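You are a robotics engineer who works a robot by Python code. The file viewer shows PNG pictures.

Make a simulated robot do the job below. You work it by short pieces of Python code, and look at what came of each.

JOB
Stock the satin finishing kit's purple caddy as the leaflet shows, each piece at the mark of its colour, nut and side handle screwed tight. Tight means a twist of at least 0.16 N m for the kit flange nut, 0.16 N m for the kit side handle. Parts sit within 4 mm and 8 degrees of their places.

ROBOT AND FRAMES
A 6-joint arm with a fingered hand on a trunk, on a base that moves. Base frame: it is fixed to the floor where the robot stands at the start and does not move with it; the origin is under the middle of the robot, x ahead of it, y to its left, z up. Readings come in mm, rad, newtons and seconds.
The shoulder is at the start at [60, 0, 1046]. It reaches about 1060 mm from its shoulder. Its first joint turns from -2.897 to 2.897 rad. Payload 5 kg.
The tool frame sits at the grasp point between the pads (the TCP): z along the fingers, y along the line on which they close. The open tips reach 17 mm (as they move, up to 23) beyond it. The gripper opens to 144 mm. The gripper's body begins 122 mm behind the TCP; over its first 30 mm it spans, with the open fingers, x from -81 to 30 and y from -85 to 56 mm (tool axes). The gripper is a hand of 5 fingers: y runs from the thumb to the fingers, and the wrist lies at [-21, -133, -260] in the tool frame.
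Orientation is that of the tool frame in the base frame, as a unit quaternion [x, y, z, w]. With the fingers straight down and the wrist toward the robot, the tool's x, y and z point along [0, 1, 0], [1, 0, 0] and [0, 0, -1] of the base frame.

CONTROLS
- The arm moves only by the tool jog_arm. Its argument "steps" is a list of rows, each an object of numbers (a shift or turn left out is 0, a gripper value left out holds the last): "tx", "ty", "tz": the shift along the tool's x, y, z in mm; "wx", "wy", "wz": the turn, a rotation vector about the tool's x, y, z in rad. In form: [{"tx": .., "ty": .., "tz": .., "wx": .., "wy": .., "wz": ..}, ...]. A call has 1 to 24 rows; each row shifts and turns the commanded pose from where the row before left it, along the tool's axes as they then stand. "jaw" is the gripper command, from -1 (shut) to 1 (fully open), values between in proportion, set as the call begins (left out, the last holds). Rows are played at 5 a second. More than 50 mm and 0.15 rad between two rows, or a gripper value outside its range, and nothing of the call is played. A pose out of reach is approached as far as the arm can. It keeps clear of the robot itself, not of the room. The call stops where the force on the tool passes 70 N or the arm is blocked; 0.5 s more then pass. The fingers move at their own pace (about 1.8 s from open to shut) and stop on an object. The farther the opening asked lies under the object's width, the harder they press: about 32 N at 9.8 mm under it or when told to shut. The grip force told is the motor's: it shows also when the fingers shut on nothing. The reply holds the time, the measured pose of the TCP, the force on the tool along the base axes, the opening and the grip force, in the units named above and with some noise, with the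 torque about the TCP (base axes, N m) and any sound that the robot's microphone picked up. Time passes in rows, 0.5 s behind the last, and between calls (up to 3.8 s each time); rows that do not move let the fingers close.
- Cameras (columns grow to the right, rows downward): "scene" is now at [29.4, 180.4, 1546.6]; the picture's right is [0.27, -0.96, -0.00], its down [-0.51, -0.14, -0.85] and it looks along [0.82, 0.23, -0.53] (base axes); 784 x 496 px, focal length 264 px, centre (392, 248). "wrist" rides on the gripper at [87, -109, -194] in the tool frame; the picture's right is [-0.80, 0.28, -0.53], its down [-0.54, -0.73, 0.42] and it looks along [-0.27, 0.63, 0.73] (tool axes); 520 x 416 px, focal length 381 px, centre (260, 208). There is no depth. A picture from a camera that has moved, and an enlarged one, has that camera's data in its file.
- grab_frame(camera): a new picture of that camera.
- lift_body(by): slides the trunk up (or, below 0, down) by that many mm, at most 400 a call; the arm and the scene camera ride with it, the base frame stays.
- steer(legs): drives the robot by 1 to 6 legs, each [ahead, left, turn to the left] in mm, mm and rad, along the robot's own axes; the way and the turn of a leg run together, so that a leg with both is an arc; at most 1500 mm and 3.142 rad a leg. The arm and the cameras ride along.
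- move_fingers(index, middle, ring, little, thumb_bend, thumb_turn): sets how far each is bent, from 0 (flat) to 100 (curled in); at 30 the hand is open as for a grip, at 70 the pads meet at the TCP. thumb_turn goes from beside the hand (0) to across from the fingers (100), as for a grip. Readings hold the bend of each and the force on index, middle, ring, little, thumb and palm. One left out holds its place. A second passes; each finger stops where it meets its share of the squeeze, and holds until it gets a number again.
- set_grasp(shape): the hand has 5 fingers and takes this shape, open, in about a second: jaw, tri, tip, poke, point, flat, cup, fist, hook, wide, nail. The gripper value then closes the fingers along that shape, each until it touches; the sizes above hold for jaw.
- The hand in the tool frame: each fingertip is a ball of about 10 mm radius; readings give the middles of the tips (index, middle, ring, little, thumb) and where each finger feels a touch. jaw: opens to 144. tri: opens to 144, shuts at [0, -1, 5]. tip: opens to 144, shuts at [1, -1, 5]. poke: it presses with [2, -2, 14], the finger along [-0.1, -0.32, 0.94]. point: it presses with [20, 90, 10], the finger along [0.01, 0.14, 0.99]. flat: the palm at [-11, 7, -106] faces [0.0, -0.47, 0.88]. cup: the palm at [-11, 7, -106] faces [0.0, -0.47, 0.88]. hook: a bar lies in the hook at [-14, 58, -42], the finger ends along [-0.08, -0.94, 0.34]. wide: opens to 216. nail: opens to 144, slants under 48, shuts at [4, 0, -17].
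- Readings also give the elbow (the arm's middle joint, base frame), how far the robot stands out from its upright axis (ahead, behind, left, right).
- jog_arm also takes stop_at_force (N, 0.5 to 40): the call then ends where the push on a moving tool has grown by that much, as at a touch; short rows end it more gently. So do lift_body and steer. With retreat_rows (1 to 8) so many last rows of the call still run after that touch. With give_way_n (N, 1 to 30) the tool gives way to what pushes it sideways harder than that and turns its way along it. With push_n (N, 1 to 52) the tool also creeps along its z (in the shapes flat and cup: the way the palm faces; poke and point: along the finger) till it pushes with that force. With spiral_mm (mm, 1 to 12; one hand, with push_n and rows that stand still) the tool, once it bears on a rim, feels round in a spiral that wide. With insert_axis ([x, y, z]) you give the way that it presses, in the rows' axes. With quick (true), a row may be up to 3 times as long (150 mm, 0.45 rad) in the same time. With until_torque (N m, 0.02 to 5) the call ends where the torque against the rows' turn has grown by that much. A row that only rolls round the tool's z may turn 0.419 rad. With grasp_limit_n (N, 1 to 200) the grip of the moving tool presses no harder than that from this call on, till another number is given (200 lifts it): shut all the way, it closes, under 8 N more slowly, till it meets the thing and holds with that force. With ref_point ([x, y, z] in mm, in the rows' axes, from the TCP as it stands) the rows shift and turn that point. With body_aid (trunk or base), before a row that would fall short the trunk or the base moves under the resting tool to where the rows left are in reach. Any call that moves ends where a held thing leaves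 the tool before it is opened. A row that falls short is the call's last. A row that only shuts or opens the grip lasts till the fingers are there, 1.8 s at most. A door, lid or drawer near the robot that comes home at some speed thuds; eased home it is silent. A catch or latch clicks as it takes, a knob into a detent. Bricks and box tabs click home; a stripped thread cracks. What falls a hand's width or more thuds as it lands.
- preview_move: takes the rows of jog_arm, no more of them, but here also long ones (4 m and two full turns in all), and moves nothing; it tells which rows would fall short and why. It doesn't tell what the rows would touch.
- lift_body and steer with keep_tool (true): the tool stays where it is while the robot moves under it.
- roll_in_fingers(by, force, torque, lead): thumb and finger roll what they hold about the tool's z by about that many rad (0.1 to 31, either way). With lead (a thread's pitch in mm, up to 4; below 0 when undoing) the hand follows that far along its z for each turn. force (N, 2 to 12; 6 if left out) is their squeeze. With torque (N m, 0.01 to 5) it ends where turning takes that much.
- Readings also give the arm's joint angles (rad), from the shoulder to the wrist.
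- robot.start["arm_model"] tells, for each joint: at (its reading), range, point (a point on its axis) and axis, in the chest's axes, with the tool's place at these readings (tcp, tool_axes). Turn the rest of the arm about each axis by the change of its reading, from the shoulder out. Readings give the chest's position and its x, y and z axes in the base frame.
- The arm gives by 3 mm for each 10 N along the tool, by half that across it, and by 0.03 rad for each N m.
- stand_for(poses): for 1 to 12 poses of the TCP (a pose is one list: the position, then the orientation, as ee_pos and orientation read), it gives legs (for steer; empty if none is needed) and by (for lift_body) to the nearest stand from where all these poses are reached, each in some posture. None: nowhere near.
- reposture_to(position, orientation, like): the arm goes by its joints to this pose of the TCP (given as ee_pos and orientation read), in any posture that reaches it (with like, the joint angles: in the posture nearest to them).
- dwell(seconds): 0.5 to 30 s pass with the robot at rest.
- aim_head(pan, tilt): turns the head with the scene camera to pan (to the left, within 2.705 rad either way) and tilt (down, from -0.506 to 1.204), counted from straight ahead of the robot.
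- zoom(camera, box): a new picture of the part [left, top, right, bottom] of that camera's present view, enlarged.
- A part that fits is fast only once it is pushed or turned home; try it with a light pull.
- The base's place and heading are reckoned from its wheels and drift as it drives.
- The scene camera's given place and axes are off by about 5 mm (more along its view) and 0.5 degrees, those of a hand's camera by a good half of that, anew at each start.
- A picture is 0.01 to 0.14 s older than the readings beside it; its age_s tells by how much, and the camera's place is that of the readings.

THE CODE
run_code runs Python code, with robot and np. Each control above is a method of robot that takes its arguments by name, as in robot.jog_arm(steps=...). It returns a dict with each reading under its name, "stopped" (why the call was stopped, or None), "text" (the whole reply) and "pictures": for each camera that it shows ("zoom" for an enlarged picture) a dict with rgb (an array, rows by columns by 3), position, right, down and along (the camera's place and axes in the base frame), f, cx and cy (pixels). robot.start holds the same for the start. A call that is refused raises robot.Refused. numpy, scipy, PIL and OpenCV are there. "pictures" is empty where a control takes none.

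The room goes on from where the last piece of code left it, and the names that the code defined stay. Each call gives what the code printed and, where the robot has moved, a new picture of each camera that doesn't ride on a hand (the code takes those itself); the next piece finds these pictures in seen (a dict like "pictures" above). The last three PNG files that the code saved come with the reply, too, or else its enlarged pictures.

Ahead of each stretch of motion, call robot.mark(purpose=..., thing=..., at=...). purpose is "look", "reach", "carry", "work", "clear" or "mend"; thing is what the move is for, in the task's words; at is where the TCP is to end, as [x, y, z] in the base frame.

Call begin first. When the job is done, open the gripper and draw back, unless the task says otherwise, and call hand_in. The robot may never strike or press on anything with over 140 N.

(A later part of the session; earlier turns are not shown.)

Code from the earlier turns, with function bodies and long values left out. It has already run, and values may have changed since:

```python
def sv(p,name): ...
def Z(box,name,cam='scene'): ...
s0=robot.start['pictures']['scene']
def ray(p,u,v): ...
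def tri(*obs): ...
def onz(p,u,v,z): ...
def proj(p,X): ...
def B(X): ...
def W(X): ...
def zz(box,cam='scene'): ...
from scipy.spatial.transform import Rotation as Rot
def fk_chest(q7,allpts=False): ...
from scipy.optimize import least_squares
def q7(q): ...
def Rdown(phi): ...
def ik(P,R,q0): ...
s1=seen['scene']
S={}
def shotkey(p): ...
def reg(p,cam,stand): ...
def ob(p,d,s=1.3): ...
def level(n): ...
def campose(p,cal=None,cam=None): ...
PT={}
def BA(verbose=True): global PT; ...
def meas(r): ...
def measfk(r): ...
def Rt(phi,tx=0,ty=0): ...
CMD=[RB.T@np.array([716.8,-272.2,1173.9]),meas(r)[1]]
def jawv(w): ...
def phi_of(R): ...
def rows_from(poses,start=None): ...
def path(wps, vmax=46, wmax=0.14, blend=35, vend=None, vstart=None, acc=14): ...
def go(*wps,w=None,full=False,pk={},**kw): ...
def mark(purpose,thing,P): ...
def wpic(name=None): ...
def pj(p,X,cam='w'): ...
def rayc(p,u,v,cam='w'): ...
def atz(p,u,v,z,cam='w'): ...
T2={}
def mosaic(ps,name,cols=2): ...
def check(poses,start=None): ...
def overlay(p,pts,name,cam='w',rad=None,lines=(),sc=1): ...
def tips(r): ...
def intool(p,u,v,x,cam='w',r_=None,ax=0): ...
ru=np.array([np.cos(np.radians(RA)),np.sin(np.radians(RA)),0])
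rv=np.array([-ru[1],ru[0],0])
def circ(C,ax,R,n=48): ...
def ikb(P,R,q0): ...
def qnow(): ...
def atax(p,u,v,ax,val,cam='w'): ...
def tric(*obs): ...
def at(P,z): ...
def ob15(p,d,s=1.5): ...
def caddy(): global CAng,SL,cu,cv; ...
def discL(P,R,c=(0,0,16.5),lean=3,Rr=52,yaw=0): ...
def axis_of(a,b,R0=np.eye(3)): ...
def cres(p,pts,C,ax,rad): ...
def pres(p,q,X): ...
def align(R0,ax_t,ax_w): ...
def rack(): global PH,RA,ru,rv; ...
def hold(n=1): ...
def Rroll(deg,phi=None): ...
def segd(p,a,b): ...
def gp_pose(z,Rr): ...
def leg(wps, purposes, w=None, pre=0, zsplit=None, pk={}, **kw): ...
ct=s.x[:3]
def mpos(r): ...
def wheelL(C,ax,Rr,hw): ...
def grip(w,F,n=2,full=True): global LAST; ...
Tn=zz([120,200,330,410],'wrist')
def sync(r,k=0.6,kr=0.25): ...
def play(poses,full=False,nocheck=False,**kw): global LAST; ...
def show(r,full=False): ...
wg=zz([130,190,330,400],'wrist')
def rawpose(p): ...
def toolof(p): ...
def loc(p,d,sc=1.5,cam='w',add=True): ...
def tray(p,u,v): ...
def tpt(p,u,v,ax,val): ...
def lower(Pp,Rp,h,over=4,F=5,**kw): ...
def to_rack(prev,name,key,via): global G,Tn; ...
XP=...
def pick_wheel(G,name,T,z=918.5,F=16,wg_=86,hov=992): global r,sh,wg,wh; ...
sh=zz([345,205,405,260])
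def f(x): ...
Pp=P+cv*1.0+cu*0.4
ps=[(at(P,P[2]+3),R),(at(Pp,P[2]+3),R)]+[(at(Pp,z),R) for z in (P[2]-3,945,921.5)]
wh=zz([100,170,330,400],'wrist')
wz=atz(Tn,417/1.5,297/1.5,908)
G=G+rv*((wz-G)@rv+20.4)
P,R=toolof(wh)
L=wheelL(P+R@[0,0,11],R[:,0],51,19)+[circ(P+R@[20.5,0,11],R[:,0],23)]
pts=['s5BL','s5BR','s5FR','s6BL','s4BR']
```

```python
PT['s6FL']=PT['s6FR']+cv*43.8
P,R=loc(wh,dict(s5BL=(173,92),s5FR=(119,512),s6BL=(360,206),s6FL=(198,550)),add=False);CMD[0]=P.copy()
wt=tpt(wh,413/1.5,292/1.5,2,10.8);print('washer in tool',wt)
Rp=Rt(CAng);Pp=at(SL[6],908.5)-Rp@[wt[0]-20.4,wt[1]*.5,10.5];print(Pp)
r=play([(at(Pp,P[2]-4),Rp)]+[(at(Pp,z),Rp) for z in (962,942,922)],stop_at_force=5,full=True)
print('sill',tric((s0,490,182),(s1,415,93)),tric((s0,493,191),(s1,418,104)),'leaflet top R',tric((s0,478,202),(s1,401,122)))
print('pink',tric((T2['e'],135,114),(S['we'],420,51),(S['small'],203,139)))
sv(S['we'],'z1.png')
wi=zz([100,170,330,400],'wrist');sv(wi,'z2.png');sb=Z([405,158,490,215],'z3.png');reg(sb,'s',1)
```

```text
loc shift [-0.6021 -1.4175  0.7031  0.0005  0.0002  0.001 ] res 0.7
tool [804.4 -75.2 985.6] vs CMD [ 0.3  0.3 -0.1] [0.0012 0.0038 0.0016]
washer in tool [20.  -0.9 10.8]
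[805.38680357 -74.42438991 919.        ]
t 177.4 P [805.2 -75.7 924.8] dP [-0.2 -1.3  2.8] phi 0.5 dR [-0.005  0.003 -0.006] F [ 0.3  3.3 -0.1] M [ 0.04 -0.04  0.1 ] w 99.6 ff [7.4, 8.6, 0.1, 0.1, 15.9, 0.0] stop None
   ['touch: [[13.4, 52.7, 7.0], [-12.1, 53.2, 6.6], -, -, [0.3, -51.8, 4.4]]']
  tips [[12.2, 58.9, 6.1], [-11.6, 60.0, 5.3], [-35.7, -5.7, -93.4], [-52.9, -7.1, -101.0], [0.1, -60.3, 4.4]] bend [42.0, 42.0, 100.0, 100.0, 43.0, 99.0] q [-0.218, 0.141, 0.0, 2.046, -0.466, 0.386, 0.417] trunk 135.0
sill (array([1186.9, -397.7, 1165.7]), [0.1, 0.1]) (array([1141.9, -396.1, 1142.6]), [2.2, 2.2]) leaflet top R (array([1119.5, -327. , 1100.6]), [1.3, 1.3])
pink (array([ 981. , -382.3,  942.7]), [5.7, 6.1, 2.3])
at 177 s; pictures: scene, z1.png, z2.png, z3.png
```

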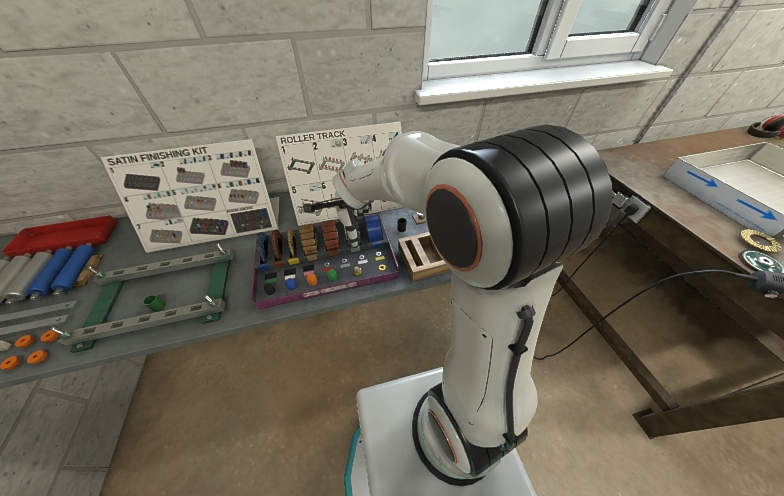

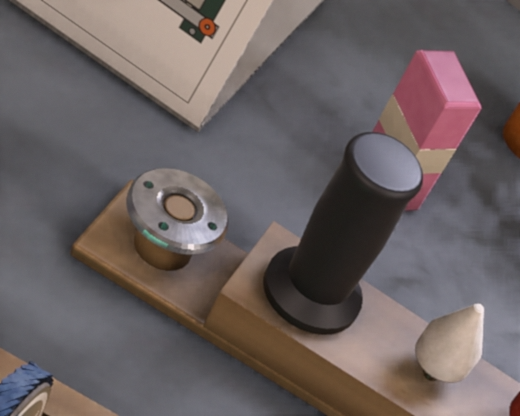

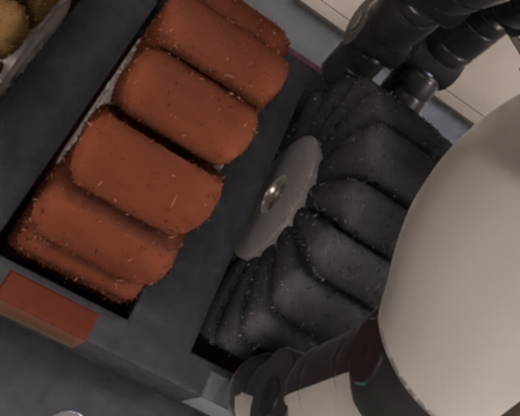

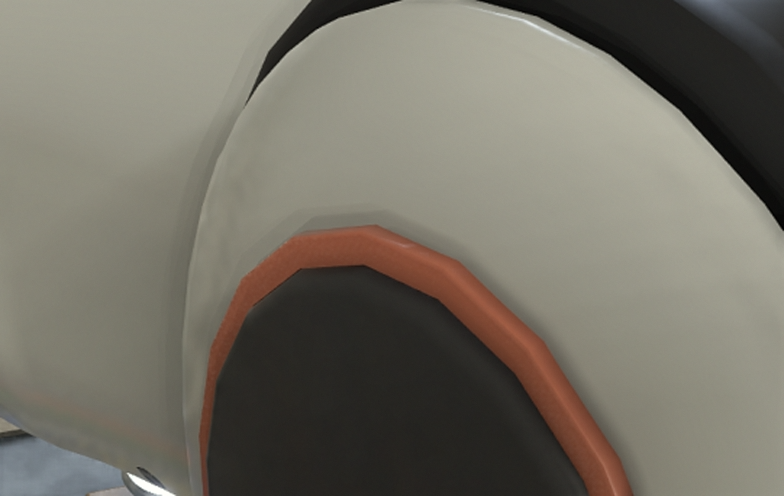

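```python
SD=BA();caddy();PT.update(XP);PT['s6FL']=PT['s6FR']+cv*43.8
ZB=np.mean([PT[n][2] for n in('benchFR','leafR','rkFLb')])
bp={'pink':[(T2['e'],1,[(96,133),(135,113),(202,174),(166,190)]),(T2['e'],0,[(56,272),(121,324)]),(S['small'],1,[(191,153),(204,139),(250,149),(239,165)]),(S['small'],0,[(183,252),(229,263)])],
'white':[(T2['e'],1,[(362,173),(425,171),(446,208),(384,212)]),(T2['e'],0,[(301,298),(321,331),(381,323)]),(S['small'],1,[(326,113),(361,97),(382,108),(348,125)]),(S['small'],0,[(331,222),(365,205)]),(S['wf'],0,[(171,136),(226,153)])],
'green':[(T2['f'],1,[(329,171),(375,164),(398,196),(353,205)]),(T2['f'],0,[(257,279),(277,309),(321,299)]),(S['small'],1,[(466,68),(496,53),(517,63),(487,80)]),(S['small'],0,[(443,165),(467,177),(495,160)])]}
def corners(c,yaw,a,b,z):
    n=np.array([np.cos(yaw),np.sin(yaw),0]);l=np.array([-n[1],n[0],0]);return [np.array([c[0],c[1],z])+l*i*a/2+n*j*b/2 for i,j in((1,1),(1,-1),(-1,-1),(-1,1))]
def f(x):
    out=[]
    for i,(k,v) in enumerate(bp.items()):
        for p,top,qs in v:
            cs=corners(x[3*i:3*i+2],x[3*i+2],x[9],x[10],ZB+x[11]*top)
            for q in qs: out.append(min([pres(p,q,c_) for c_ in cs],key=np.linalg.norm))
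    return np.concatenate(out)
x0=[]
for k,v in bp.items():
    cs=np.array([atz(v[0][0],*q,ZB+80) for q in v[0][2]]);print(k,cs.tolist());e=[cs[i]-cs[i-1] for i in range(4)];e=min(e,key=np.linalg.norm);yaw=(np.arctan2(e[1],e[0])+np.pi/2)%np.pi-np.pi/2;x0+=[*cs.mean(0)[:2],yaw]
s=least_squares(f,x0+[30,18,80],loss='soft_l1');print(s.x.round(2),np.abs(s.fun).max(),ZB)
BAR={k:(np.array([*s.x[3*i:3*i+2],ZB+s.x[11]]),np.degrees(s.x[3*i+2])) for i,k in enumerate(bp)};BD=s.x[9:];print(BAR)
BS={k:sum(PT['b%d%s'%(i,c_)] for c_ in('BL','BR','FL','FR'))/4 for k,i in(('green',1),('white',2),('pink',3))};print(BS,PT['b3BL']-PT['b3BR'],PT['b3BL']-PT['b3FL'])
for k,(P_,y_) in BAR.items():
    for ph in (y_,y_-90,y_+90): 
        q,e=ikb(P_,Rt(ph),[.4,.7,1.2,0,.8,-.5]);print(k,round(ph),q.round(2),round(e,1))
for k,P_ in BS.items():
    q,e=ikb(at(P_,940),Rt(0),qnow());print(k,q.round(2),round(e,1))
```

```text
rms 0.48 levels {'bench': np.float64(848.0), 'blk': np.float64(880.6), 'cadtop': np.float64(902.5), 'deck': np.float64(881.8), 'foam': np.float64(903.0), 'peg': np.float64(909.5), 'rack': np.float64(898.0)} sd [2.7 2.7 2.8 2.6 2.6 2.9 2.6]
s [-3.8906 -0.9456  2.5908 -0.0049 -0.0057  0.0008] 
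w [-1.6049  0.527  -0.7806 -0.0027 -0.0029  0.0006] sd [1.437  1.0881 1.884  0.0017 0.0017 0.0013] 
st [-5.6756  0.1507  0.0032]
  out slK (70, 389) [0.3 2.8]
caddy angle 0.1 {1: [804.6, 197.0, 903.0], 2: [804.5, 154.4, 903.0], 3: [804.3, 111.3, 903.0], 4: [804.9, 57.5, 903.0], 5: [805.3, -8.4, 903.0], 6: [805.2, -74.8, 903.0], 7: [805.0, -143.2, 903.0]}
pink [[989.4, -376.9, 928.0], [1005.3, -390.5, 928.0], [984.6, -414.0, 928.0], [971.4, -400.7, 928.0]]
white [[1011.0, -478.3, 928.0], [1023.7, -506.9, 928.0], [1005.9, -514.5, 928.0], [993.0, -486.1, 928.0]]
green [[1033.7, -587.6, 928.0], [1048.3, -614.8, 928.0], [1032.2, -624.4, 928.0], [1017.0, -597.4, 928.0]]
[ 990.81 -396.89   -0.69 1011.66 -497.94    0.42 1036.34 -608.67    0.48   31.66   19.11   77.47] 1.79005033244988 848.0349725120374
{'pink': (array([ 990.81325045, -396.89403604,  925.50932049]), np.float64(-39.80049048371221)), 'white': (array([1011.6583223 , -497.94153706,  925.50932049]), np.float64(23.85443341593073)), 'green': (array([1036.34023881, -608.66616646,  925.50932049]), np.float64(27.503522258052286))}
{'green': array([717.900926  , 181.71725572, 881.78145419]), 'white': array([718.13006683, 127.47770862, 881.77389665]), 'pink': array([717.77567419,  73.23298096, 881.77995169])} [-0.09463695 33.89867945  0.00556452] [21.35927435 -0.18715777  0.03811686]
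pink -40 [ 0.2   0.7   1.23 -0.67  0.79  0.56] 0.0
pink -130 [ 0.09  1.28  0.21 -1.41  2.28  1.21] 42.7
pink 50 [ 0.43  1.28  0.21  0.07  1.78 -1.87] 2.1
white 24 [ 0.51  1.28  0.21  0.1   1.49 -1.43] 5.5
white -66 [ 0.26  1.    0.72 -0.91  1.24  0.73] 0.0
white 114 [ 0.46  1.25  0.23 -0.23  2.03 -3.  ] 113.6
green 28 [ 0.61  1.31  0.21  0.23  1.32 -1.55] 55.1
green -62 [ 0.4   1.29  0.21 -0.79  1.28  0.42] 17.0
green 118 [ 0.52  1.26  0.24 -0.2   1.81 -3.  ] 159.8
green [-0.8   0.25  1.87 -0.95  0.79  1.09] 0.0
white [-0.71  0.15  1.99 -0.93  0.71  1.06] 0.0
pink [-0.62  0.07  2.09 -0.89  0.63  0.99] 0.0
at 177 s; pictures: none, as the robot has not moved
```

```python
PIT=2.5
def Rg_(phi,roll=0,pit=PIT): return Rdown(np.radians(phi))@Rot.from_rotvec([0,np.radians(roll),0]).as_matrix()@Rot.from_rotvec([np.radians(pit),0,0]).as_matrix()
t_=Rg_(0,0,2.5);print(t_@[0,20,0]);t_=Rg_(0,20,0);print(t_@[0,0,-260])
if (Rg_(0,0,2.5)@[0,20,0])[2]<0: PIT=-2.5
sgn=1 if (Rg_(0,20,0)@[0,0,-260])[1]>0 else -1
def Rg_(phi,roll=0,pit=2.5): return Rdown(np.radians(phi))@Rot.from_rotvec([0,np.radians(roll*sgn),0]).as_matrix()@Rot.from_rotvec([np.radians(pit*np.sign(PIT)),0,0]).as_matrix()
print(PIT,sgn,Rg_(0,20)@[0,20,0],Rg_(0,20)@[0,0,-260])
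GP=np.array([0.5,-0.5,5.1])  # pinch point in tool
P0=CMD[0].copy();Pb,yb=BAR['pink'];Rb=Rg_(yb);Gb=Pb-[0,0,8]-Rb@GP
r=leg([(at(P0,995),Rt(0)),([850,-190,1035],Rt(-15))],[('clear','grey wheel',[850,-190,1035])],w=118,pre=2,pk=dict(blend=40,vend=20))
mark('reach','pink compound bar',Gb)
r=robot.set_grasp(shape='tip');LAST=r
r=leg([([960,-365,1020],Rb),(Gb+[0,0,38],Rb)],[('reach','pink compound bar',Gb)],w=38,pk=dict(blend=50,vstart=20),full=True)
def boxL(c,yaw,z0,z1,a=None,b=None):
    c0=corners(c,np.radians(yaw),a or BD[0],b or BD[1],z0);c1=corners(c,np.radians(yaw),a or BD[0],b or BD[1],z1)
    return [c0+c0[:1],c1+c1[:1]]+[[p,q] for p,q in zip(c0,c1)]
Tn=zz([130,200,330,380],'wrist');reg(Tn,'w',1)
overlay(Tn,[],'z2.png',lines=boxL(Pb,yb,ZB,Pb[2]),sc=1.5);wf=wpic('z1.png')
s8=Z([250,195,400,300],'z3.png')
```

```text
[19.98096443  0.         -0.87238775]
[  0.         -88.92523726 244.3200814 ]
-2.5 -1 [19.98096443  0.29837418  0.81977633] [-11.34104071  88.84060014 244.08754282]
t 180.3 P [ 849.2 -192.6 1038.3] dP [-0.8 -2.6  3.3] phi -14.8 dR [ 0.002  0.006 -0.004] F [-0.5  0.5 -0.3] M [-0.01  0.01  0.01] w 118.5 ff [0.1, 0.0, 0.1, 0.0, 0.1, 0.0] stop None
t 183.7 P [ 991.  -397.5  961.1] dP [ 0.3 -0.1  0.5] phi -39.9 dR [0.001 0.001 0.002] F [ 0.1 -0.2  1.1] M [ 0.02  0.   -0.01] w 37.4 ff [0.1, 0.0, 0.0, 0.1, 0.0, 0.0] stop None
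  tips [[0.9, 29.4, 6.1], [-12.1, -4.9, -67.1], [-34.8, -10.3, -79.5], [-51.5, -11.5, -88.0], [-0.1, -29.3, 3.8]] bend [59.0, 93.0, 95.0, 96.0, 60.0, 100.0] q [0.192, 0.637, 0.0, 1.248, -0.7, 0.798, 0.579] trunk 135.0
at 184 s; pictures: scene, z2.png, z1.png, z3.png
```

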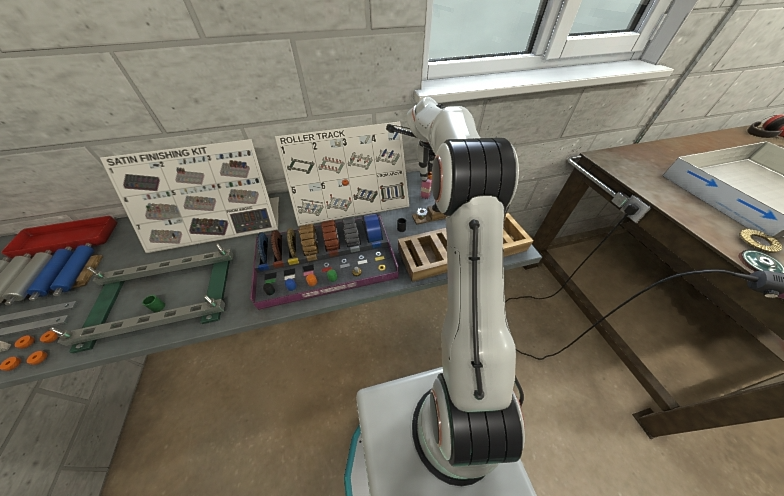

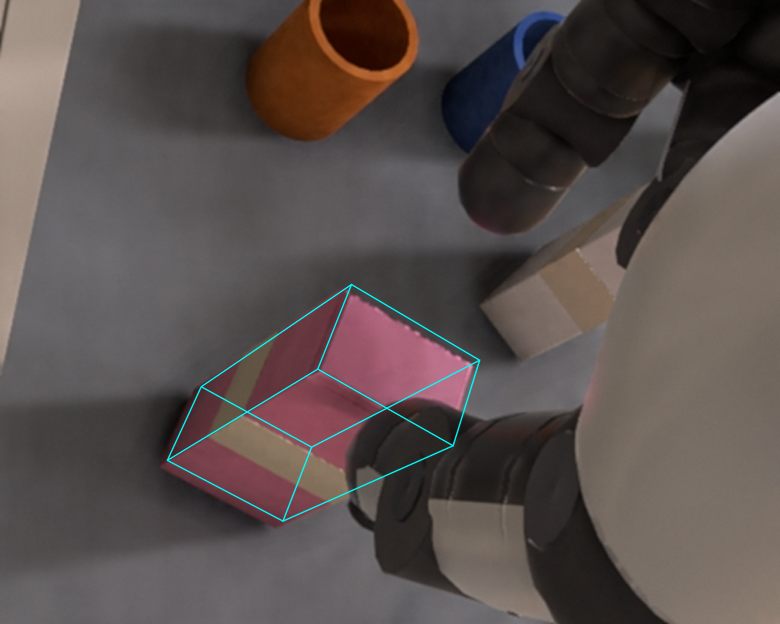

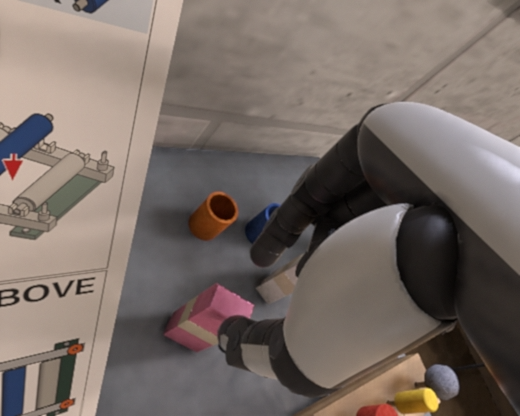

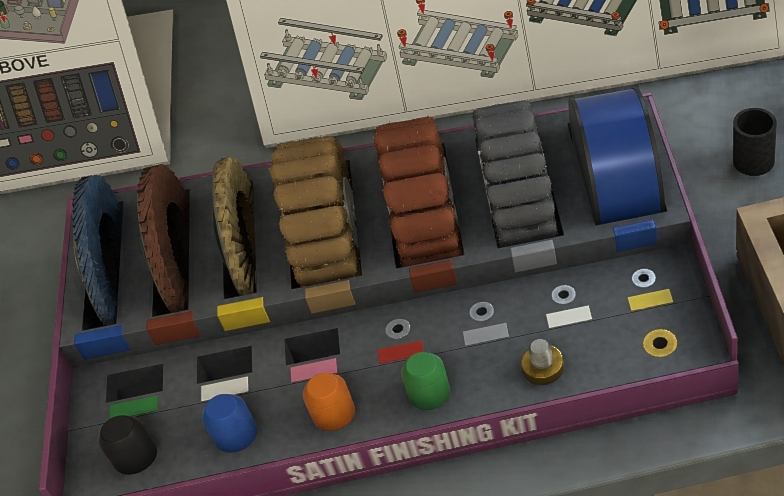

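```python
Tsl=zz([170,170,310,282],'wrist');reg(Tsl,'w',1)
def barfit(p,pk,Pb,yb):
    def f(x):
        out=[]
        for top,q in pk:
            cs=corners(Pb[:2]+x[:2],np.radians(yb+x[2]),BD[0],BD[1],ZB+BD[2]*top);out.append(min([pres(p,np.array(q)/1.5,c_) for c_ in cs],key=np.linalg.norm))
        return np.r_[np.concatenate(out),x[2]*.3]
    s=least_squares(f,[0,0,0]);print('bar shift',s.x.round(1),np.abs(s.fun).max().round(1));return Pb+[*s.x[:2],0],yb+s.x[2]
Pb,yb=barfit(Tn,[(0,(161,464)),(0,(277,527)),(0,(196,388)),(1,(350,290)),(1,(477,364))],Pb,yb)
P,R=toolof(Tn);print(P-CMD[0]);CMD[0]=P.copy()
def pick_bar(Pb,yb,roll,name,key,via):
    global wg,wh,sh,r,Rb,Rp,ct
    Rb=Rg_(yb,roll);Gb=Pb-[0,0,8]-Rb@GP
    r=go((Gb,Rb),stop_at_force=4,pk=dict(vmax=20,wmax=.06));assert not r['stopped']
    r=grip(6,9);assert r['finger forces'][4]>3
    wg=zz([150,220,330,380],'wrist')
    Rp=Rg_(CAng,roll);T=at(BS[key],881.8+12+77.5-8)-Rp@GP
    r=leg([(Gb+[0,0,60],Rb)]+via+[(at(T,1050),Rp),(T,Rp)],[('carry',name,T-[0,0,30])],pk=dict(blend=50,vstart=5),full=True)
    wh=zz([110,230,300,400],'wrist');reg(wh,'w',1);sh=zz([250,225,340,305]);reg(sh,'s',1)
pick_bar(Pb,yb,0,'pink compound bar','pink',[([930,-380,1065],Rg_(-35)),([770,-40,1062],Rg_(-5))])
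def bar_show():
    P,R=toolof(wh);top=P+R@GP+[0,0,8];L=boxL(top,phi_of(R),top[2]-77.5,top[2])
    pts=[n for n in PT if n[0]=='b' and n[1].isdigit()]
    overlay(sh,[PT[n] for n in pts],'z3.png','s',lines=L,sc=1.5)
    overlay(wh,[PT[n] for n in pts],'z2.png',lines=L,sc=1.5);print({n:(pj(wh,PT[n])*1.5).round().tolist() for n in pts})
bar_show()
```

```text
bar shift [-0.7  1.3 -0.6] 0.5
[ 1.46212941  2.05888741 -0.29636986]
t 185.8 P [ 988.2 -397.1  923.2] dP [-1.8 -0.9  0.6] phi -40.3 dR [ 0.001  0.001 -0.003] F [ 0.9  0.1 -0.1] M [ 0.01 -0.04 -0.01] w 37.1 ff [0.0, 0.0, 0.1, 0.1, 0.1, 0.0] stop None
t 187.2 P [ 988.3 -397.1  923.1] dP [-1.7 -1.   0.5] phi -40.3 dR [ 0.001  0.001 -0.003] F [-0.3  1.2 -0.7] M [-0.01  0.05 -0.03] w 18.0 ff [7.6, 0.0, 0.0, 0.0, 7.6, 0.1] stop None
   ['mean force: [-0.02, 0.28, 0.18]', 'touch: [[1.0, 10.7, 5.0], -, -, -, [1.0, -8.7, 4.6]]']
  tips [[2.3, 18.5, 4.7], [-12.0, -5.0, -77.5], [-35.5, -8.6, -89.3], [-51.8, -8.7, -97.7], [0.1, -17.9, 3.8]] bend [65.0, 98.0, 100.0, 100.0, 66.0, 100.0] q [0.19, 0.663, 0.0, 1.302, -0.737, 0.724, 0.674] trunk 135.0
t 192.1 P [715.5  70.6 968.2] dP [-2.5 -2.1 -0.2] phi 0.2 dR [-0.004  0.001 -0.002] F [-0.3  0.1 -0.4] M [0.03 0.02 0.01] w 17.9 ff [7.4, 0.0, 0.1, 0.0, 7.5, 0.0] stop None
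   ['touch: [[1.5, 10.3, 5.0], -, -, -, [1.0, -8.6, 3.8]]']
  tips [[2.3, 18.5, 4.7], [-12.4, -3.0, -82.7], [-35.5, -5.5, -92.7], [-53.1, -6.9, -100.4], [0.1, -17.9, 3.8]] bend [65.0, 100.0, 100.0, 100.0, 66.0, 100.0] q [-0.63, 0.007, 0.0, 2.101, -0.92, 0.66, 0.995] trunk 135.0
{'b1BL': [-167.0, -22.0], 'b1BR': [-7.0, 69.0], 'b1FL': [-237.0, 64.0], 'b1FR': [-71.0, 156.0], 'b2BL': [84.0, 120.0], 'b2BR': [228.0, 202.0], 'b2FL': [31.0, 208.0], 'b2FR': [180.0, 290.0], 'b3BL': [311.0, 250.0], 'b3BR': [442.0, 324.0], 'b3FL': [269.0, 340.0], 'b3FR': [405.0, 414.0]}
at 192 s; pictures: scene, z3.png, z2.png
```

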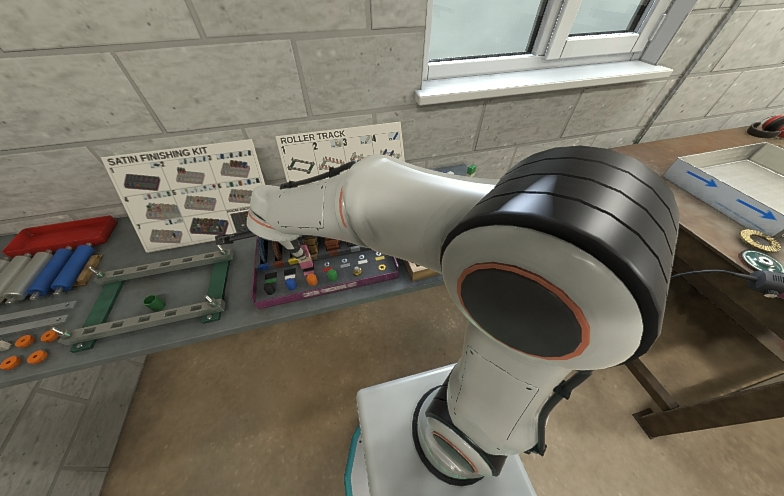

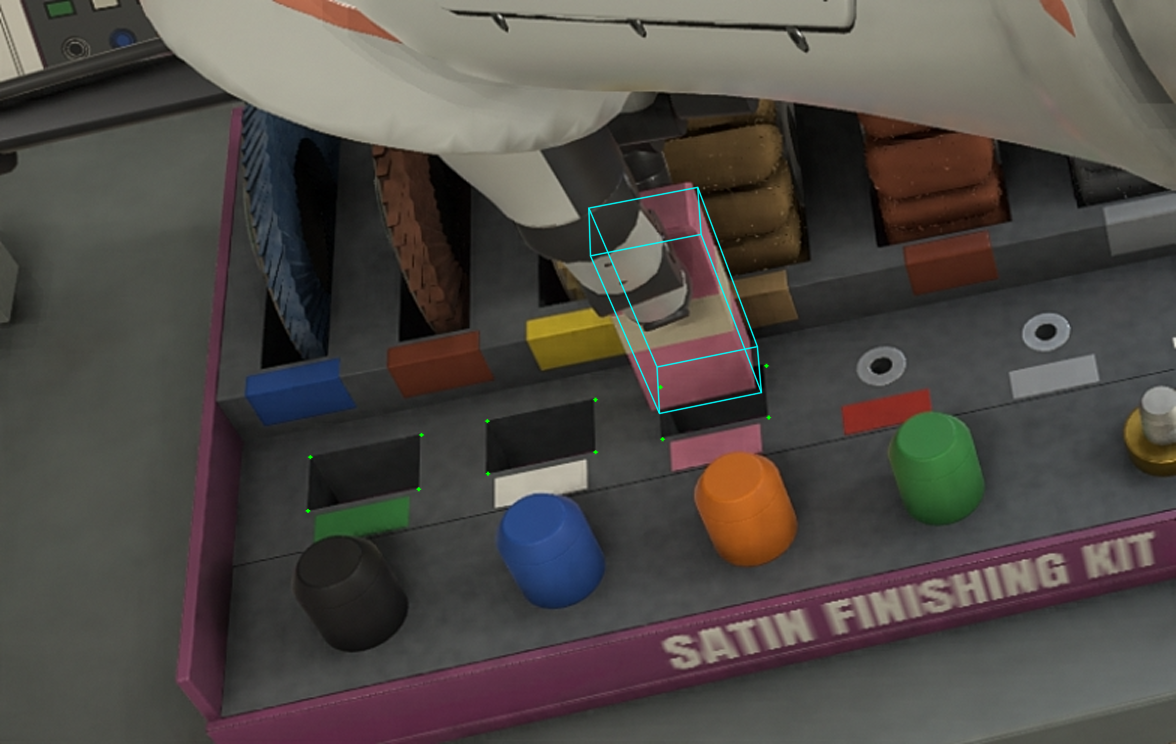

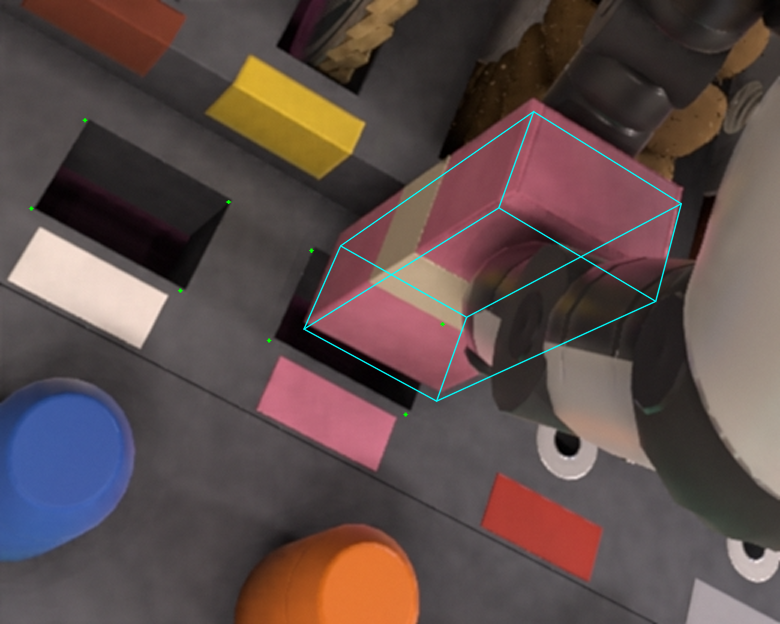

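```python
P,R=loc(wh,dict(b2BL=(87,120),b2BR=(232,202),b2FL=(33,207),b2FR=(182,292),b3BL=(315,248),b3FL=(273,339),b3FR=(410,412),hR=(567,447)))
loc(sh,dict(b2BL=(486,421),b2BR=(595,399),b2FL=(487,473),b2FR=(595,451),b1BL=(309,456),b1BR=(421,435),b1FL=(307,511),b1FR=(418,489),b3FL=(661,438),b3FR=(768,415),hR=(881,365),hG=(1045,331)),1.5,'s')
CN=dict(BL=(1,1),BR=(1,-1),FL=(-1,1),FR=(-1,-1))
def barpose(pk,P,R):
    C0=P+R@GP+[0,0,8-77.5]
    def f(x):
        Rr=Rot.from_rotvec(x[3:6]).as_matrix();out=[]
        for p,n,top,q in pk: out.append(pres(p,np.array(q)/1.5,C0+x[:3]+Rr@[CN[n][0]*BD[1]/2,CN[n][1]*BD[0]/2,BD[2]*top]))
        return np.r_[np.concatenate(out),x[3:6]*8,x[2]*.2]
    s=least_squares(f,np.zeros(6));print('bar bottom',(C0+s.x[:3]).round(1),'shift',s.x[:3].round(1),'rot',np.degrees(s.x[3:]).round(1),'res',np.abs(s.fun).max().round(1))
    return C0+s.x[:3],Rot.from_rotvec(s.x[3:]).as_matrix()
Cb,Rr=barpose([(wh,'FL',0,(303,323)),(wh,'FR',0,(438,394)),(wh,'BL',0,(340,238)),(wh,'BL',1,(533,98)),(wh,'BR',1,(684,187)),(sh,'FL',0,(652,409)),(sh,'FR',0,(755,388)),(sh,'BR',1,(692,183))],P,R)
print(BS['pink'],'floor',atax(wh,120/1.5,205/1.5,0,PT['b2BL'][0]))
def put_bar(key,P,R,Cb,Rr,depth=18):
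    global r
    CMD[:]=[P.copy(),R.copy()];D=Rot.from_rotvec([0,0,np.radians(CAng)]).as_matrix()@Rot.from_rotvec(-0.8*Rot.from_matrix(Rr).as_rotvec()).as_matrix();Rp=D@R
    def ps(z): return (at(BS[key],z)+D@(P-Cb),Rp)
    r=play([ps(Cb[2]-4),ps(881.8+1),ps(881.8-depth)],stop_at_force=3,full=True);return r
r=put_bar('pink',P,R,Cb,Rr)
wi=zz([110,230,300,400],'wrist');sv(wi,'z1.png');s8=Z([250,225,340,305],'z2.png')
```

```text
loc shift [-0.8016  0.3093  1.0665  0.0006 -0.0007 -0.0008] res 2.9
tool [717.6  71.9 967.7] vs CMD [ 1.   0.5 -0.5] [-0.0008  0.001  -0.0031]
loc shift [ 0.149   0.0734 -0.2127 -0.0002  0.0002  0.0006] res 0.9
bar bottom [717.9  73.6 895. ] shift [0.6 1.2 1.9] rot [0.1 0.6 0.8] res 0.5
[717.77567419  73.23298096 881.77995169] floor [728.8 127.1 853.3]
t 193.8 P [713.3  69.2 935.6] dP [-3.5 -2.5 -0.9] phi -0.2 dR [-0.    -0.002 -0.001] F [-1.   0.2 -1.1] M [ 0.01 -0.01 -0.02] w 17.9 ff [7.6, 0.1, 0.0, 0.0, 7.3, 0.0] stop None
   ['touch: [[1.1, 10.6, 5.2], -, -, -, [1.5, -9.0, 4.3]]']
  tips [[2.3, 18.5, 4.7], [-12.4, -3.0, -82.7], [-35.5, -5.5, -92.7], [-53.1, -6.9, -100.4], [0.1, -17.9, 3.8]] bend [65.0, 100.0, 100.0, 100.0, 66.0, 100.0] q [-0.635, 0.047, 0.0, 2.147, -1.03, 0.6, 1.161] trunk 135.0
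at 194 s; pictures: scene, z1.png, z2.png
```

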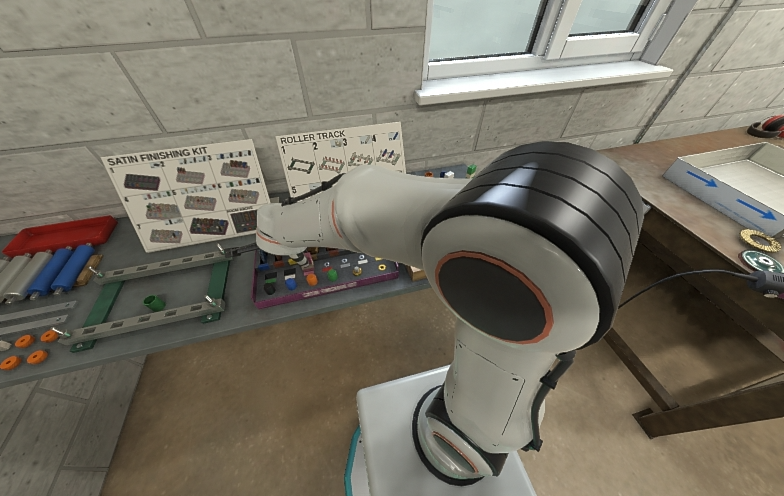

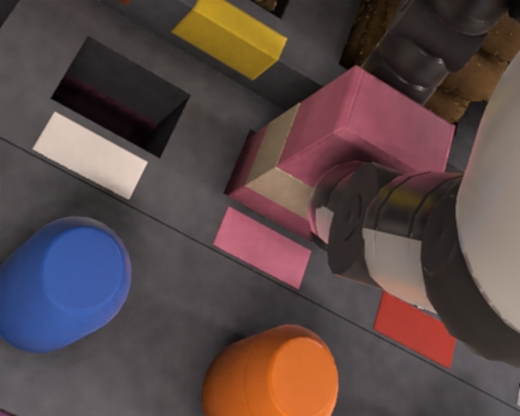

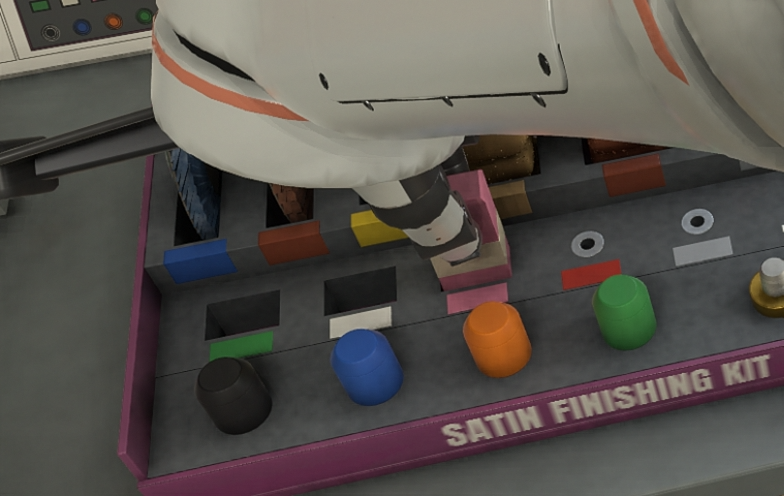

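```python
def leg2(wps,purposes,w1,w2,pre=(),zsplit=None,pk={},full=True):
    st=(CMD[0].copy(),CMD[1].copy());pre=list(pre)
    if pre: CMD[:]=pre[-1]
    ps=pre+path(wps,**pk);CMD[:]=st;t=check(ps)
    if 'every row' not in t: raise RuntimeError(t)
    k=[i for i,p in enumerate(ps) if p[0][2]>=zsplit][0]+1;k=max(k,len(ps)-24)
    mark(*purposes[0]);r=play(ps[:k],nocheck=True,jaw=jawv(w1))
    if r['stopped']: return r
    mark(*purposes[1]);r=play(ps[k:],nocheck=True,jaw=jawv(w2),full=full)
    if not r['stopped']: sync(r)
    return r
for k,roll in (('white',14),('green',28)):
    Pb,yb=BAR[k];Rb=Rg_(yb,roll);Gb=Pb-[0,0,8]-Rb@GP
    for dz in (0,60,100): q,e=ikb(Gb+[0,0,dz],Rb,[.4,.9,.9,0,1,-1]);print(k,dz,q.round(2),round(e,1))
    q,e=ikb(at(BS[k],937),Rg_(0,roll),qnow());print(' place',q.round(2),round(e,1))
```

```text
white 0 [ 0.47  0.9   0.92  0.33  0.91 -1.52] 0.0
white 60 [ 0.47  0.87  0.81  0.23  1.05 -1.47] 0.0
white 100 [ 0.47  0.88  0.7   0.16  1.15 -1.45] 0.0
 place [-0.82  0.26  1.89 -1.17  0.99  1.03] 0.0
green 0 [ 0.55  1.07  0.66  0.34  0.87 -1.74] 0.0
green 60 [ 0.55  1.07  0.51  0.22  1.02 -1.68] 0.0
green 100 [ 0.55  1.18  0.21  0.1   1.23 -1.64] 0.7
 place [-0.96  0.5   1.58 -1.31  1.37  0.81] 0.0
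at 194 s; pictures: none, as the robot has not moved
```

```python
def to_bar(prev,key,roll,via):
    global Pb,yb,Tn,r
    Pb,yb=BAR[key];Rb=Rg_(yb,roll);Gb=Pb-[0,0,8]-Rb@GP;P0,R0=CMD[0].copy(),CMD[1].copy()
    pre=[(P0+[-1,0,1],R0),(P0+[-2.5,0,8],R0)]
    r=leg2([(P0+[-2.5,0,70],R0)]+via+[(Gb+[-15,5,85],Rb),(Gb+[0,0,36],Rb)],[('clear',prev,at(P0,1005)),('reach',key+' compound bar',Gb)],28,38,pre=pre,zsplit=995,pk=dict(blend=50,vstart=15))
    Tn=zz([130,200,330,380],'wrist');reg(Tn,'w',1)
    overlay(Tn,[],'z2.png',lines=boxL(Pb,yb,ZB,Pb[2]),sc=1.5)
to_bar('pink compound bar','white',14,[([800,-120,1025],Rg_(5,4))])
s8=Z([250,195,400,310],'z3.png');wf=wpic('z1.png');Tsl2=zz([130,120,330,280],'wrist')
```

```text
t 195.0 P [715.8  63.2 999.7] dP [-0.8 -3.2 -0.3] phi -0.2 dR [-0.001 -0.     0.002] F [-0.3 -0.3  0.1] M [ 0.02 -0.02  0.02] w 28.5 ff [0.0, 0.1, 0.0, 0.0, 0.1, 0.1] stop None
t 199.6 P [1007.3 -495.4  960.3] dP [-4.3  1.7  1.7] phi 24.4 dR [-0.001  0.003  0.001] F [ 0.5 -0.  -0.2] M [-0.02 -0.04 -0.02] w 38.6 ff [0.1, 0.0, 0.0, 0.0, 0.0, 0.0] stop None
  tips [[0.9, 29.1, 4.7], [-12.8, -5.3, -67.6], [-35.1, -10.5, -78.6], [-52.3, -12.4, -87.6], [-0.4, -29.5, 3.9]] bend [59.0, 93.0, 95.0, 96.0, 60.0, 100.0] q [0.469, 0.855, 0.0, 0.897, 0.281, 0.976, -1.494] trunk 135.0
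at 200 s; pictures: scene, z2.png, z3.png, z1.png
```

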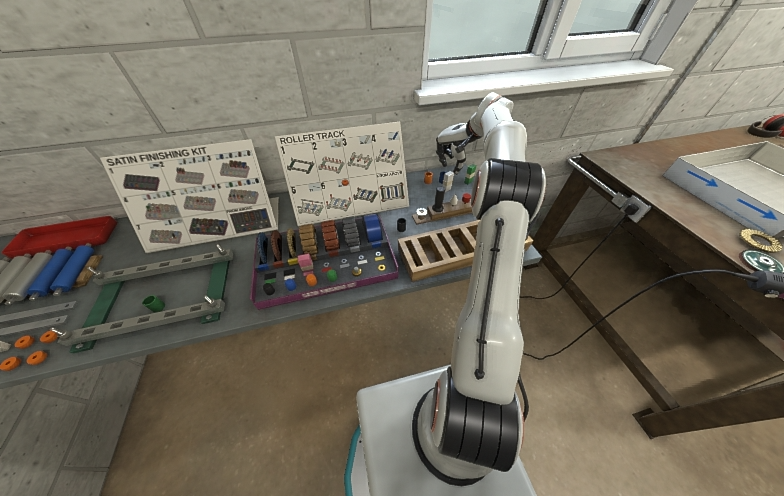

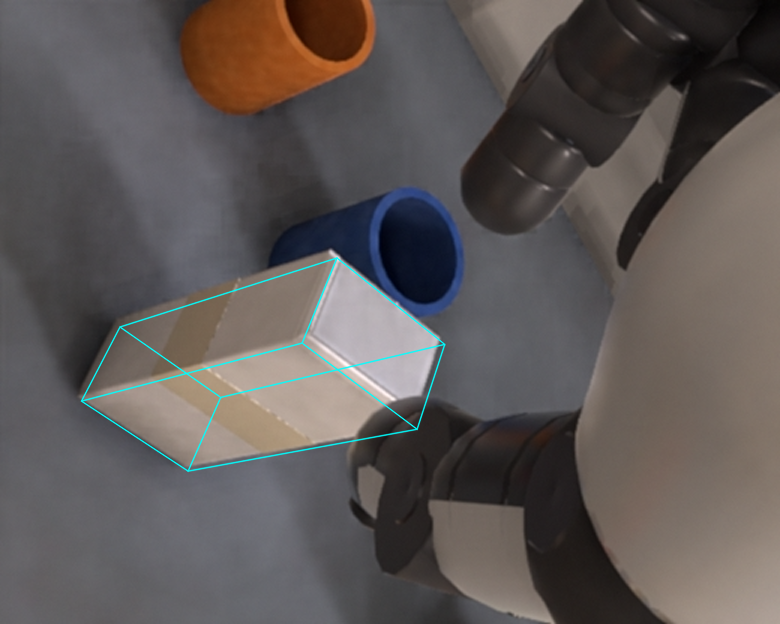

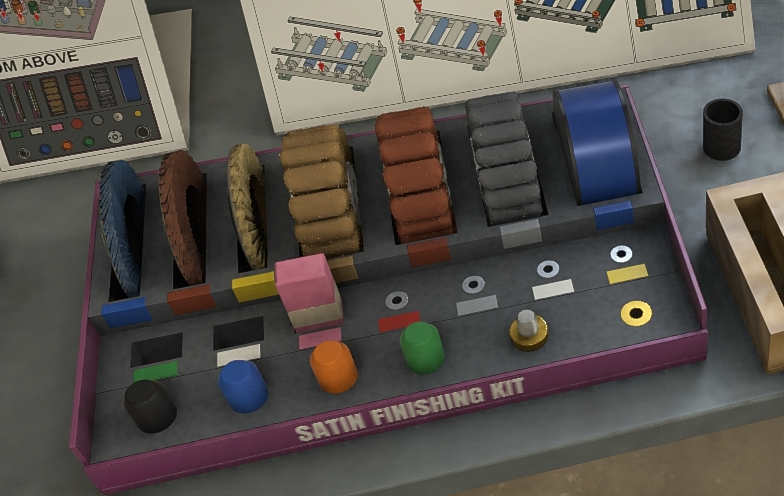

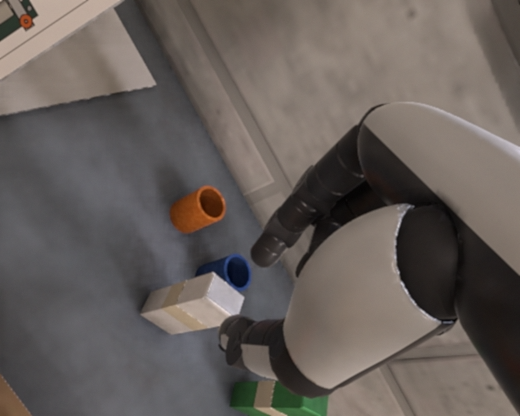

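```python
Twb=Tn
Pb,yb=barfit(Tn,[(0,(79,394)),(0,(117,322)),(0,(185,467)),(1,(334,250)),(1,(442,338))],Pb,yb)
P,R=toolof(Tn);print(P-CMD[0]);CMD[0]=P.copy()
pick_bar(Pb,yb,14,'white compound bar','white',[([950,-470,1062],Rg_(20,14)),([780,-20,1062],Rg_(3,14))])
bar_show()
```

```text
bar shift [ 0.2  1.3 -0.3] 0.2
[ 1.11294968  1.15450578 -0.45711743]
t 201.5 P [1010.6 -498.7  923. ] dP [-1.2 -2.9  0.4] phi 24.4 dR [-0.002  0.003 -0.004] F [0.3 0.6 0.2] M [-0.01 -0.03  0.  ] w 38.6 ff [0.0, 0.0, 0.1, 0.0, 0.0, 0.0] stop None
t 203.0 P [1010.6 -498.7  923.1] dP [-1.2 -2.8  0.5] phi 24.4 dR [-0.002  0.003 -0.004] F [-0.1  0.  -0.7] M [-0.03 -0.03  0.  ] w 18.8 ff [6.9, 0.1, 0.1, 0.0, 6.7, 0.1] stop None
   ['mean force: [-0.11, -0.04, 0.33]', 'touch: [[1.2, 9.8, 5.8], -, -, -, [-0.1, -9.7, 4.1]]']
  tips [[1.3, 17.8, 5.2], [-12.3, -4.9, -78.1], [-35.0, -9.5, -89.1], [-50.7, -10.5, -96.6], [-0.2, -18.8, 4.0]] bend [65.0, 98.0, 100.0, 100.0, 65.0, 100.0] q [0.469, 0.89, 0.0, 0.929, 0.333, 0.908, -1.524] trunk 135.0
t 208.5 P [717.1 123.7 968.3] dP [-1.3 -4.5 -0.1] phi 1.0 dR [-0.001 -0.003 -0.005] F [-1.2 -0.2 -0.7] M [-0.03  0.01 -0.01] w 19.5 ff [6.8, 0.0, 0.1, 0.1, 6.7, 0.1] stop None
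   ['touch: [[1.2, 10.7, 5.7], -, -, -, [-0.8, -10.2, 3.4]]']
  tips [[1.3, 17.8, 5.2], [-11.9, -4.1, -83.7], [-35.3, -7.3, -93.1], [-51.6, -7.9, -100.7], [-0.2, -18.3, 1.8]] bend [65.0, 100.0, 100.0, 100.0, 65.0, 100.0] q [-0.819, 0.213, 0.0, 1.857, -1.14, 1.044, 0.935] trunk 135.0
{'b1BL': [14.0, 32.0], 'b1BR': [153.0, 136.0], 'b1FL': [-49.0, 123.0], 'b1FR': [98.0, 227.0], 'b2BL': [231.0, 192.0], 'b2BR': [348.0, 280.0], 'b2FL': [184.0, 284.0], 'b2FR': [307.0, 370.0], 'b3BL': [414.0, 331.0], 'b3BR': [515.0, 406.0], 'b3FL': [378.0, 421.0], 'b3FR': [484.0, 495.0]}
at 209 s; pictures: scene, z3.png, z2.png
```

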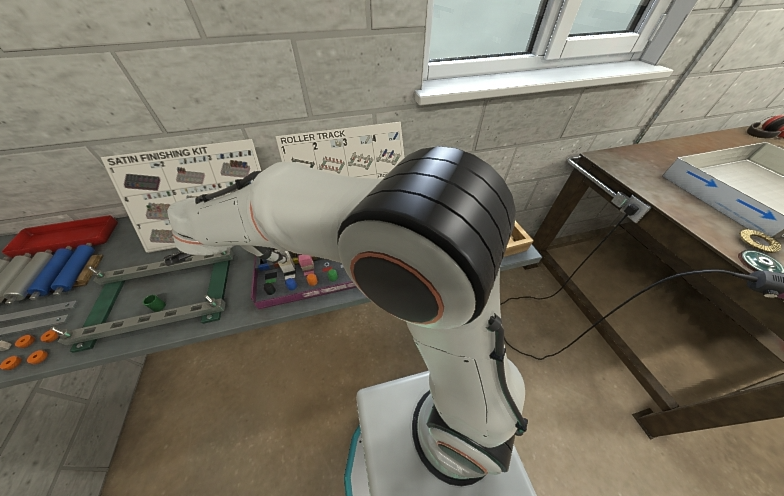

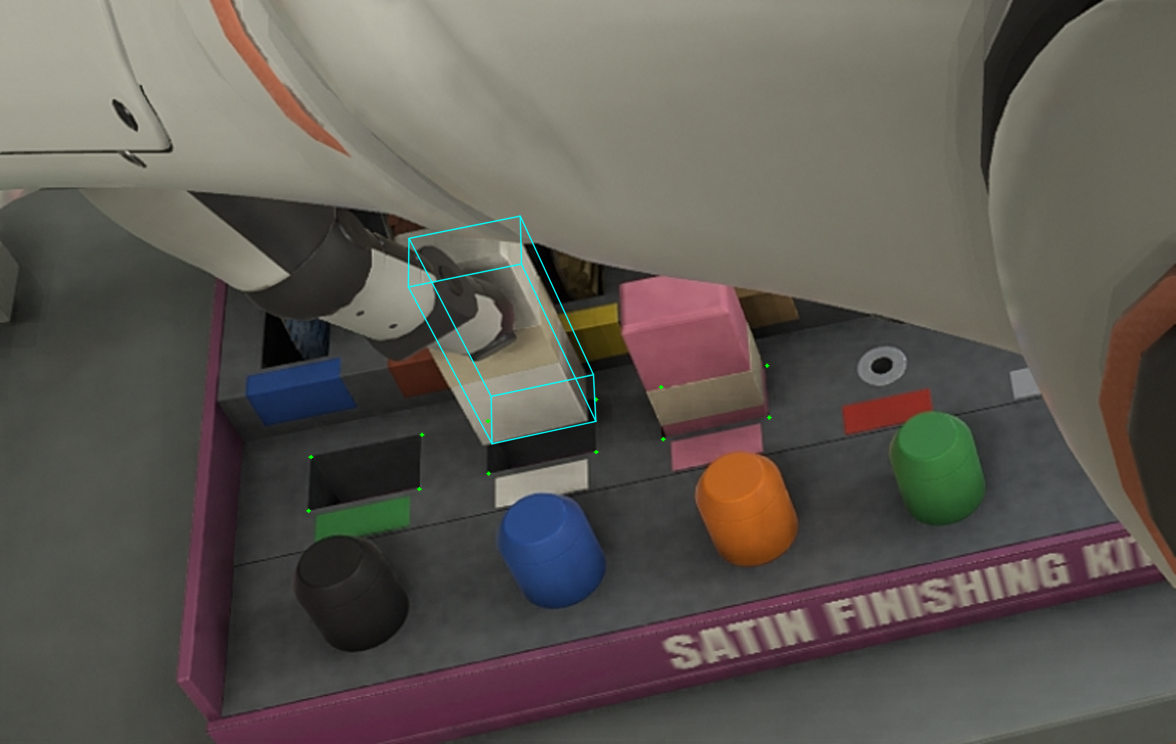

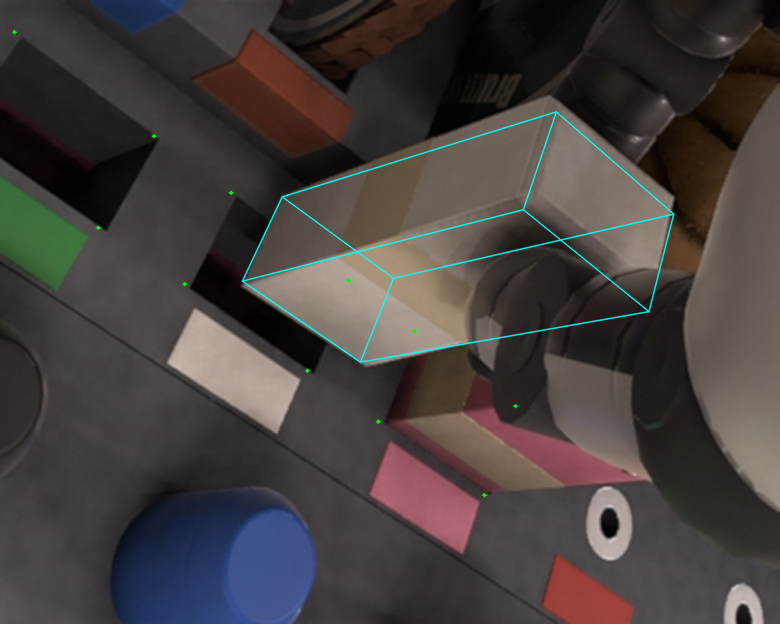

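```python
P,R=loc(wh,dict(b1BL=(22,39),b1BR=(159,139),b1FR=(105,231),b2BL=(237,196),b2FL=(190,287),b2FR=(314,373),b3FL=(384,422),hR=(609,523)))
loc(sh,dict(b2FL=(487,473),b2FR=(595,451),b1BL=(309,456),b1BR=(421,435),b1FL=(307,511),b1FR=(418,489),b3FR=(768,415),hR=(881,365)),1.5,'s')
Cb,Rr=barpose([(wh,'FL',0,(241,287)),(wh,'FR',0,(364,367)),(wh,'BL',0,(282,198)),(wh,'BL',1,(550,95)),(wh,'BR',1,(674,196)),(sh,'FL',0,(485,443)),(sh,'FR',0,(590,423))],P,R)
r=put_bar('white',P,R,Cb,Rr)
assert meas(r)[0][2]<943
to_bar('white compound bar','green',30,[([800,-150,1025],Rg_(8,20)),([940,-520,1025],Rg_(24,30))])
s8=Z([250,195,400,310],'z3.png');wf=wpic('z1.png')
```

```text
loc shift [-0.7993 -0.8217 -0.8787  0.0003 -0.0007  0.0007] res 1.3
tool [719.  126.  968.8] vs CMD [1.4 0.5 0.5] [-0.0004 -0.0035 -0.0036]
loc shift [ 0.1033  0.08    0.044  -0.0002  0.0003  0.0005] res 0.9
bar bottom [717.9 124.8 894.7] shift [-0.8 -0.4  0.5] rot [-1.6  2.3  0.3] res 0.6
t 210.3 P [716.2 126.1 938.1] dP [-0.5 -0.9  0.2] phi 0.3 dR [0.003 0.001 0.007] F [ 0.5 -0.1 -0.6] M [ 0.01 -0.03 -0.01] w 19.5 ff [6.8, 0.1, 0.0, 0.1, 6.6, 0.0] stop None
   ['touch: [[1.7, 10.1, 4.5], -, -, -, [-0.1, -9.8, 4.2]]']
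  tips [[1.3, 17.8, 5.2], [-11.9, -4.1, -83.7], [-35.3, -7.3, -93.1], [-51.6, -7.9, -100.7], [-0.2, -18.3, 1.8]] bend [65.0, 100.0, 100.0, 100.0, 65.0, 100.0] q [-0.826, 0.234, 0.0, 1.925, -1.203, 0.965, 1.1] trunk 135.0
t 211.6 P [ 716.   120.3 1001. ] dP [ 0.1 -1.8  0.4] phi 0.5 dR [0.002 0.008 0.007] F [-0.   0.7  0.8] M [-0.05  0.02 -0.02] w 27.5 ff [0.0, 0.0, 0.1, 0.0, 0.0, 0.1] stop None
t 216.8 P [1032.  -611.3  954.4] dP [-3.6 -4.6 -3.8] phi 28.2 dR [0.001 0.002 0.011] F [0.4 0.8 0. ] M [0.01 0.01 0.01] w 36.9 ff [0.1, 0.1, 0.0, 0.1, 0.1, 0.1] stop None
  tips [[0.0, 28.9, 5.4], [-11.3, -5.1, -66.6], [-35.1, -10.4, -78.6], [-51.2, -10.8, -88.0], [0.7, -29.3, 3.6]] bend [59.0, 93.0, 95.0, 96.0, 60.0, 100.0] q [0.548, 0.993, 0.0, 0.721, 0.335, 0.843, -1.724] trunk 135.0
at 217 s; pictures: scene, z2.png, z3.png, z1.png
```

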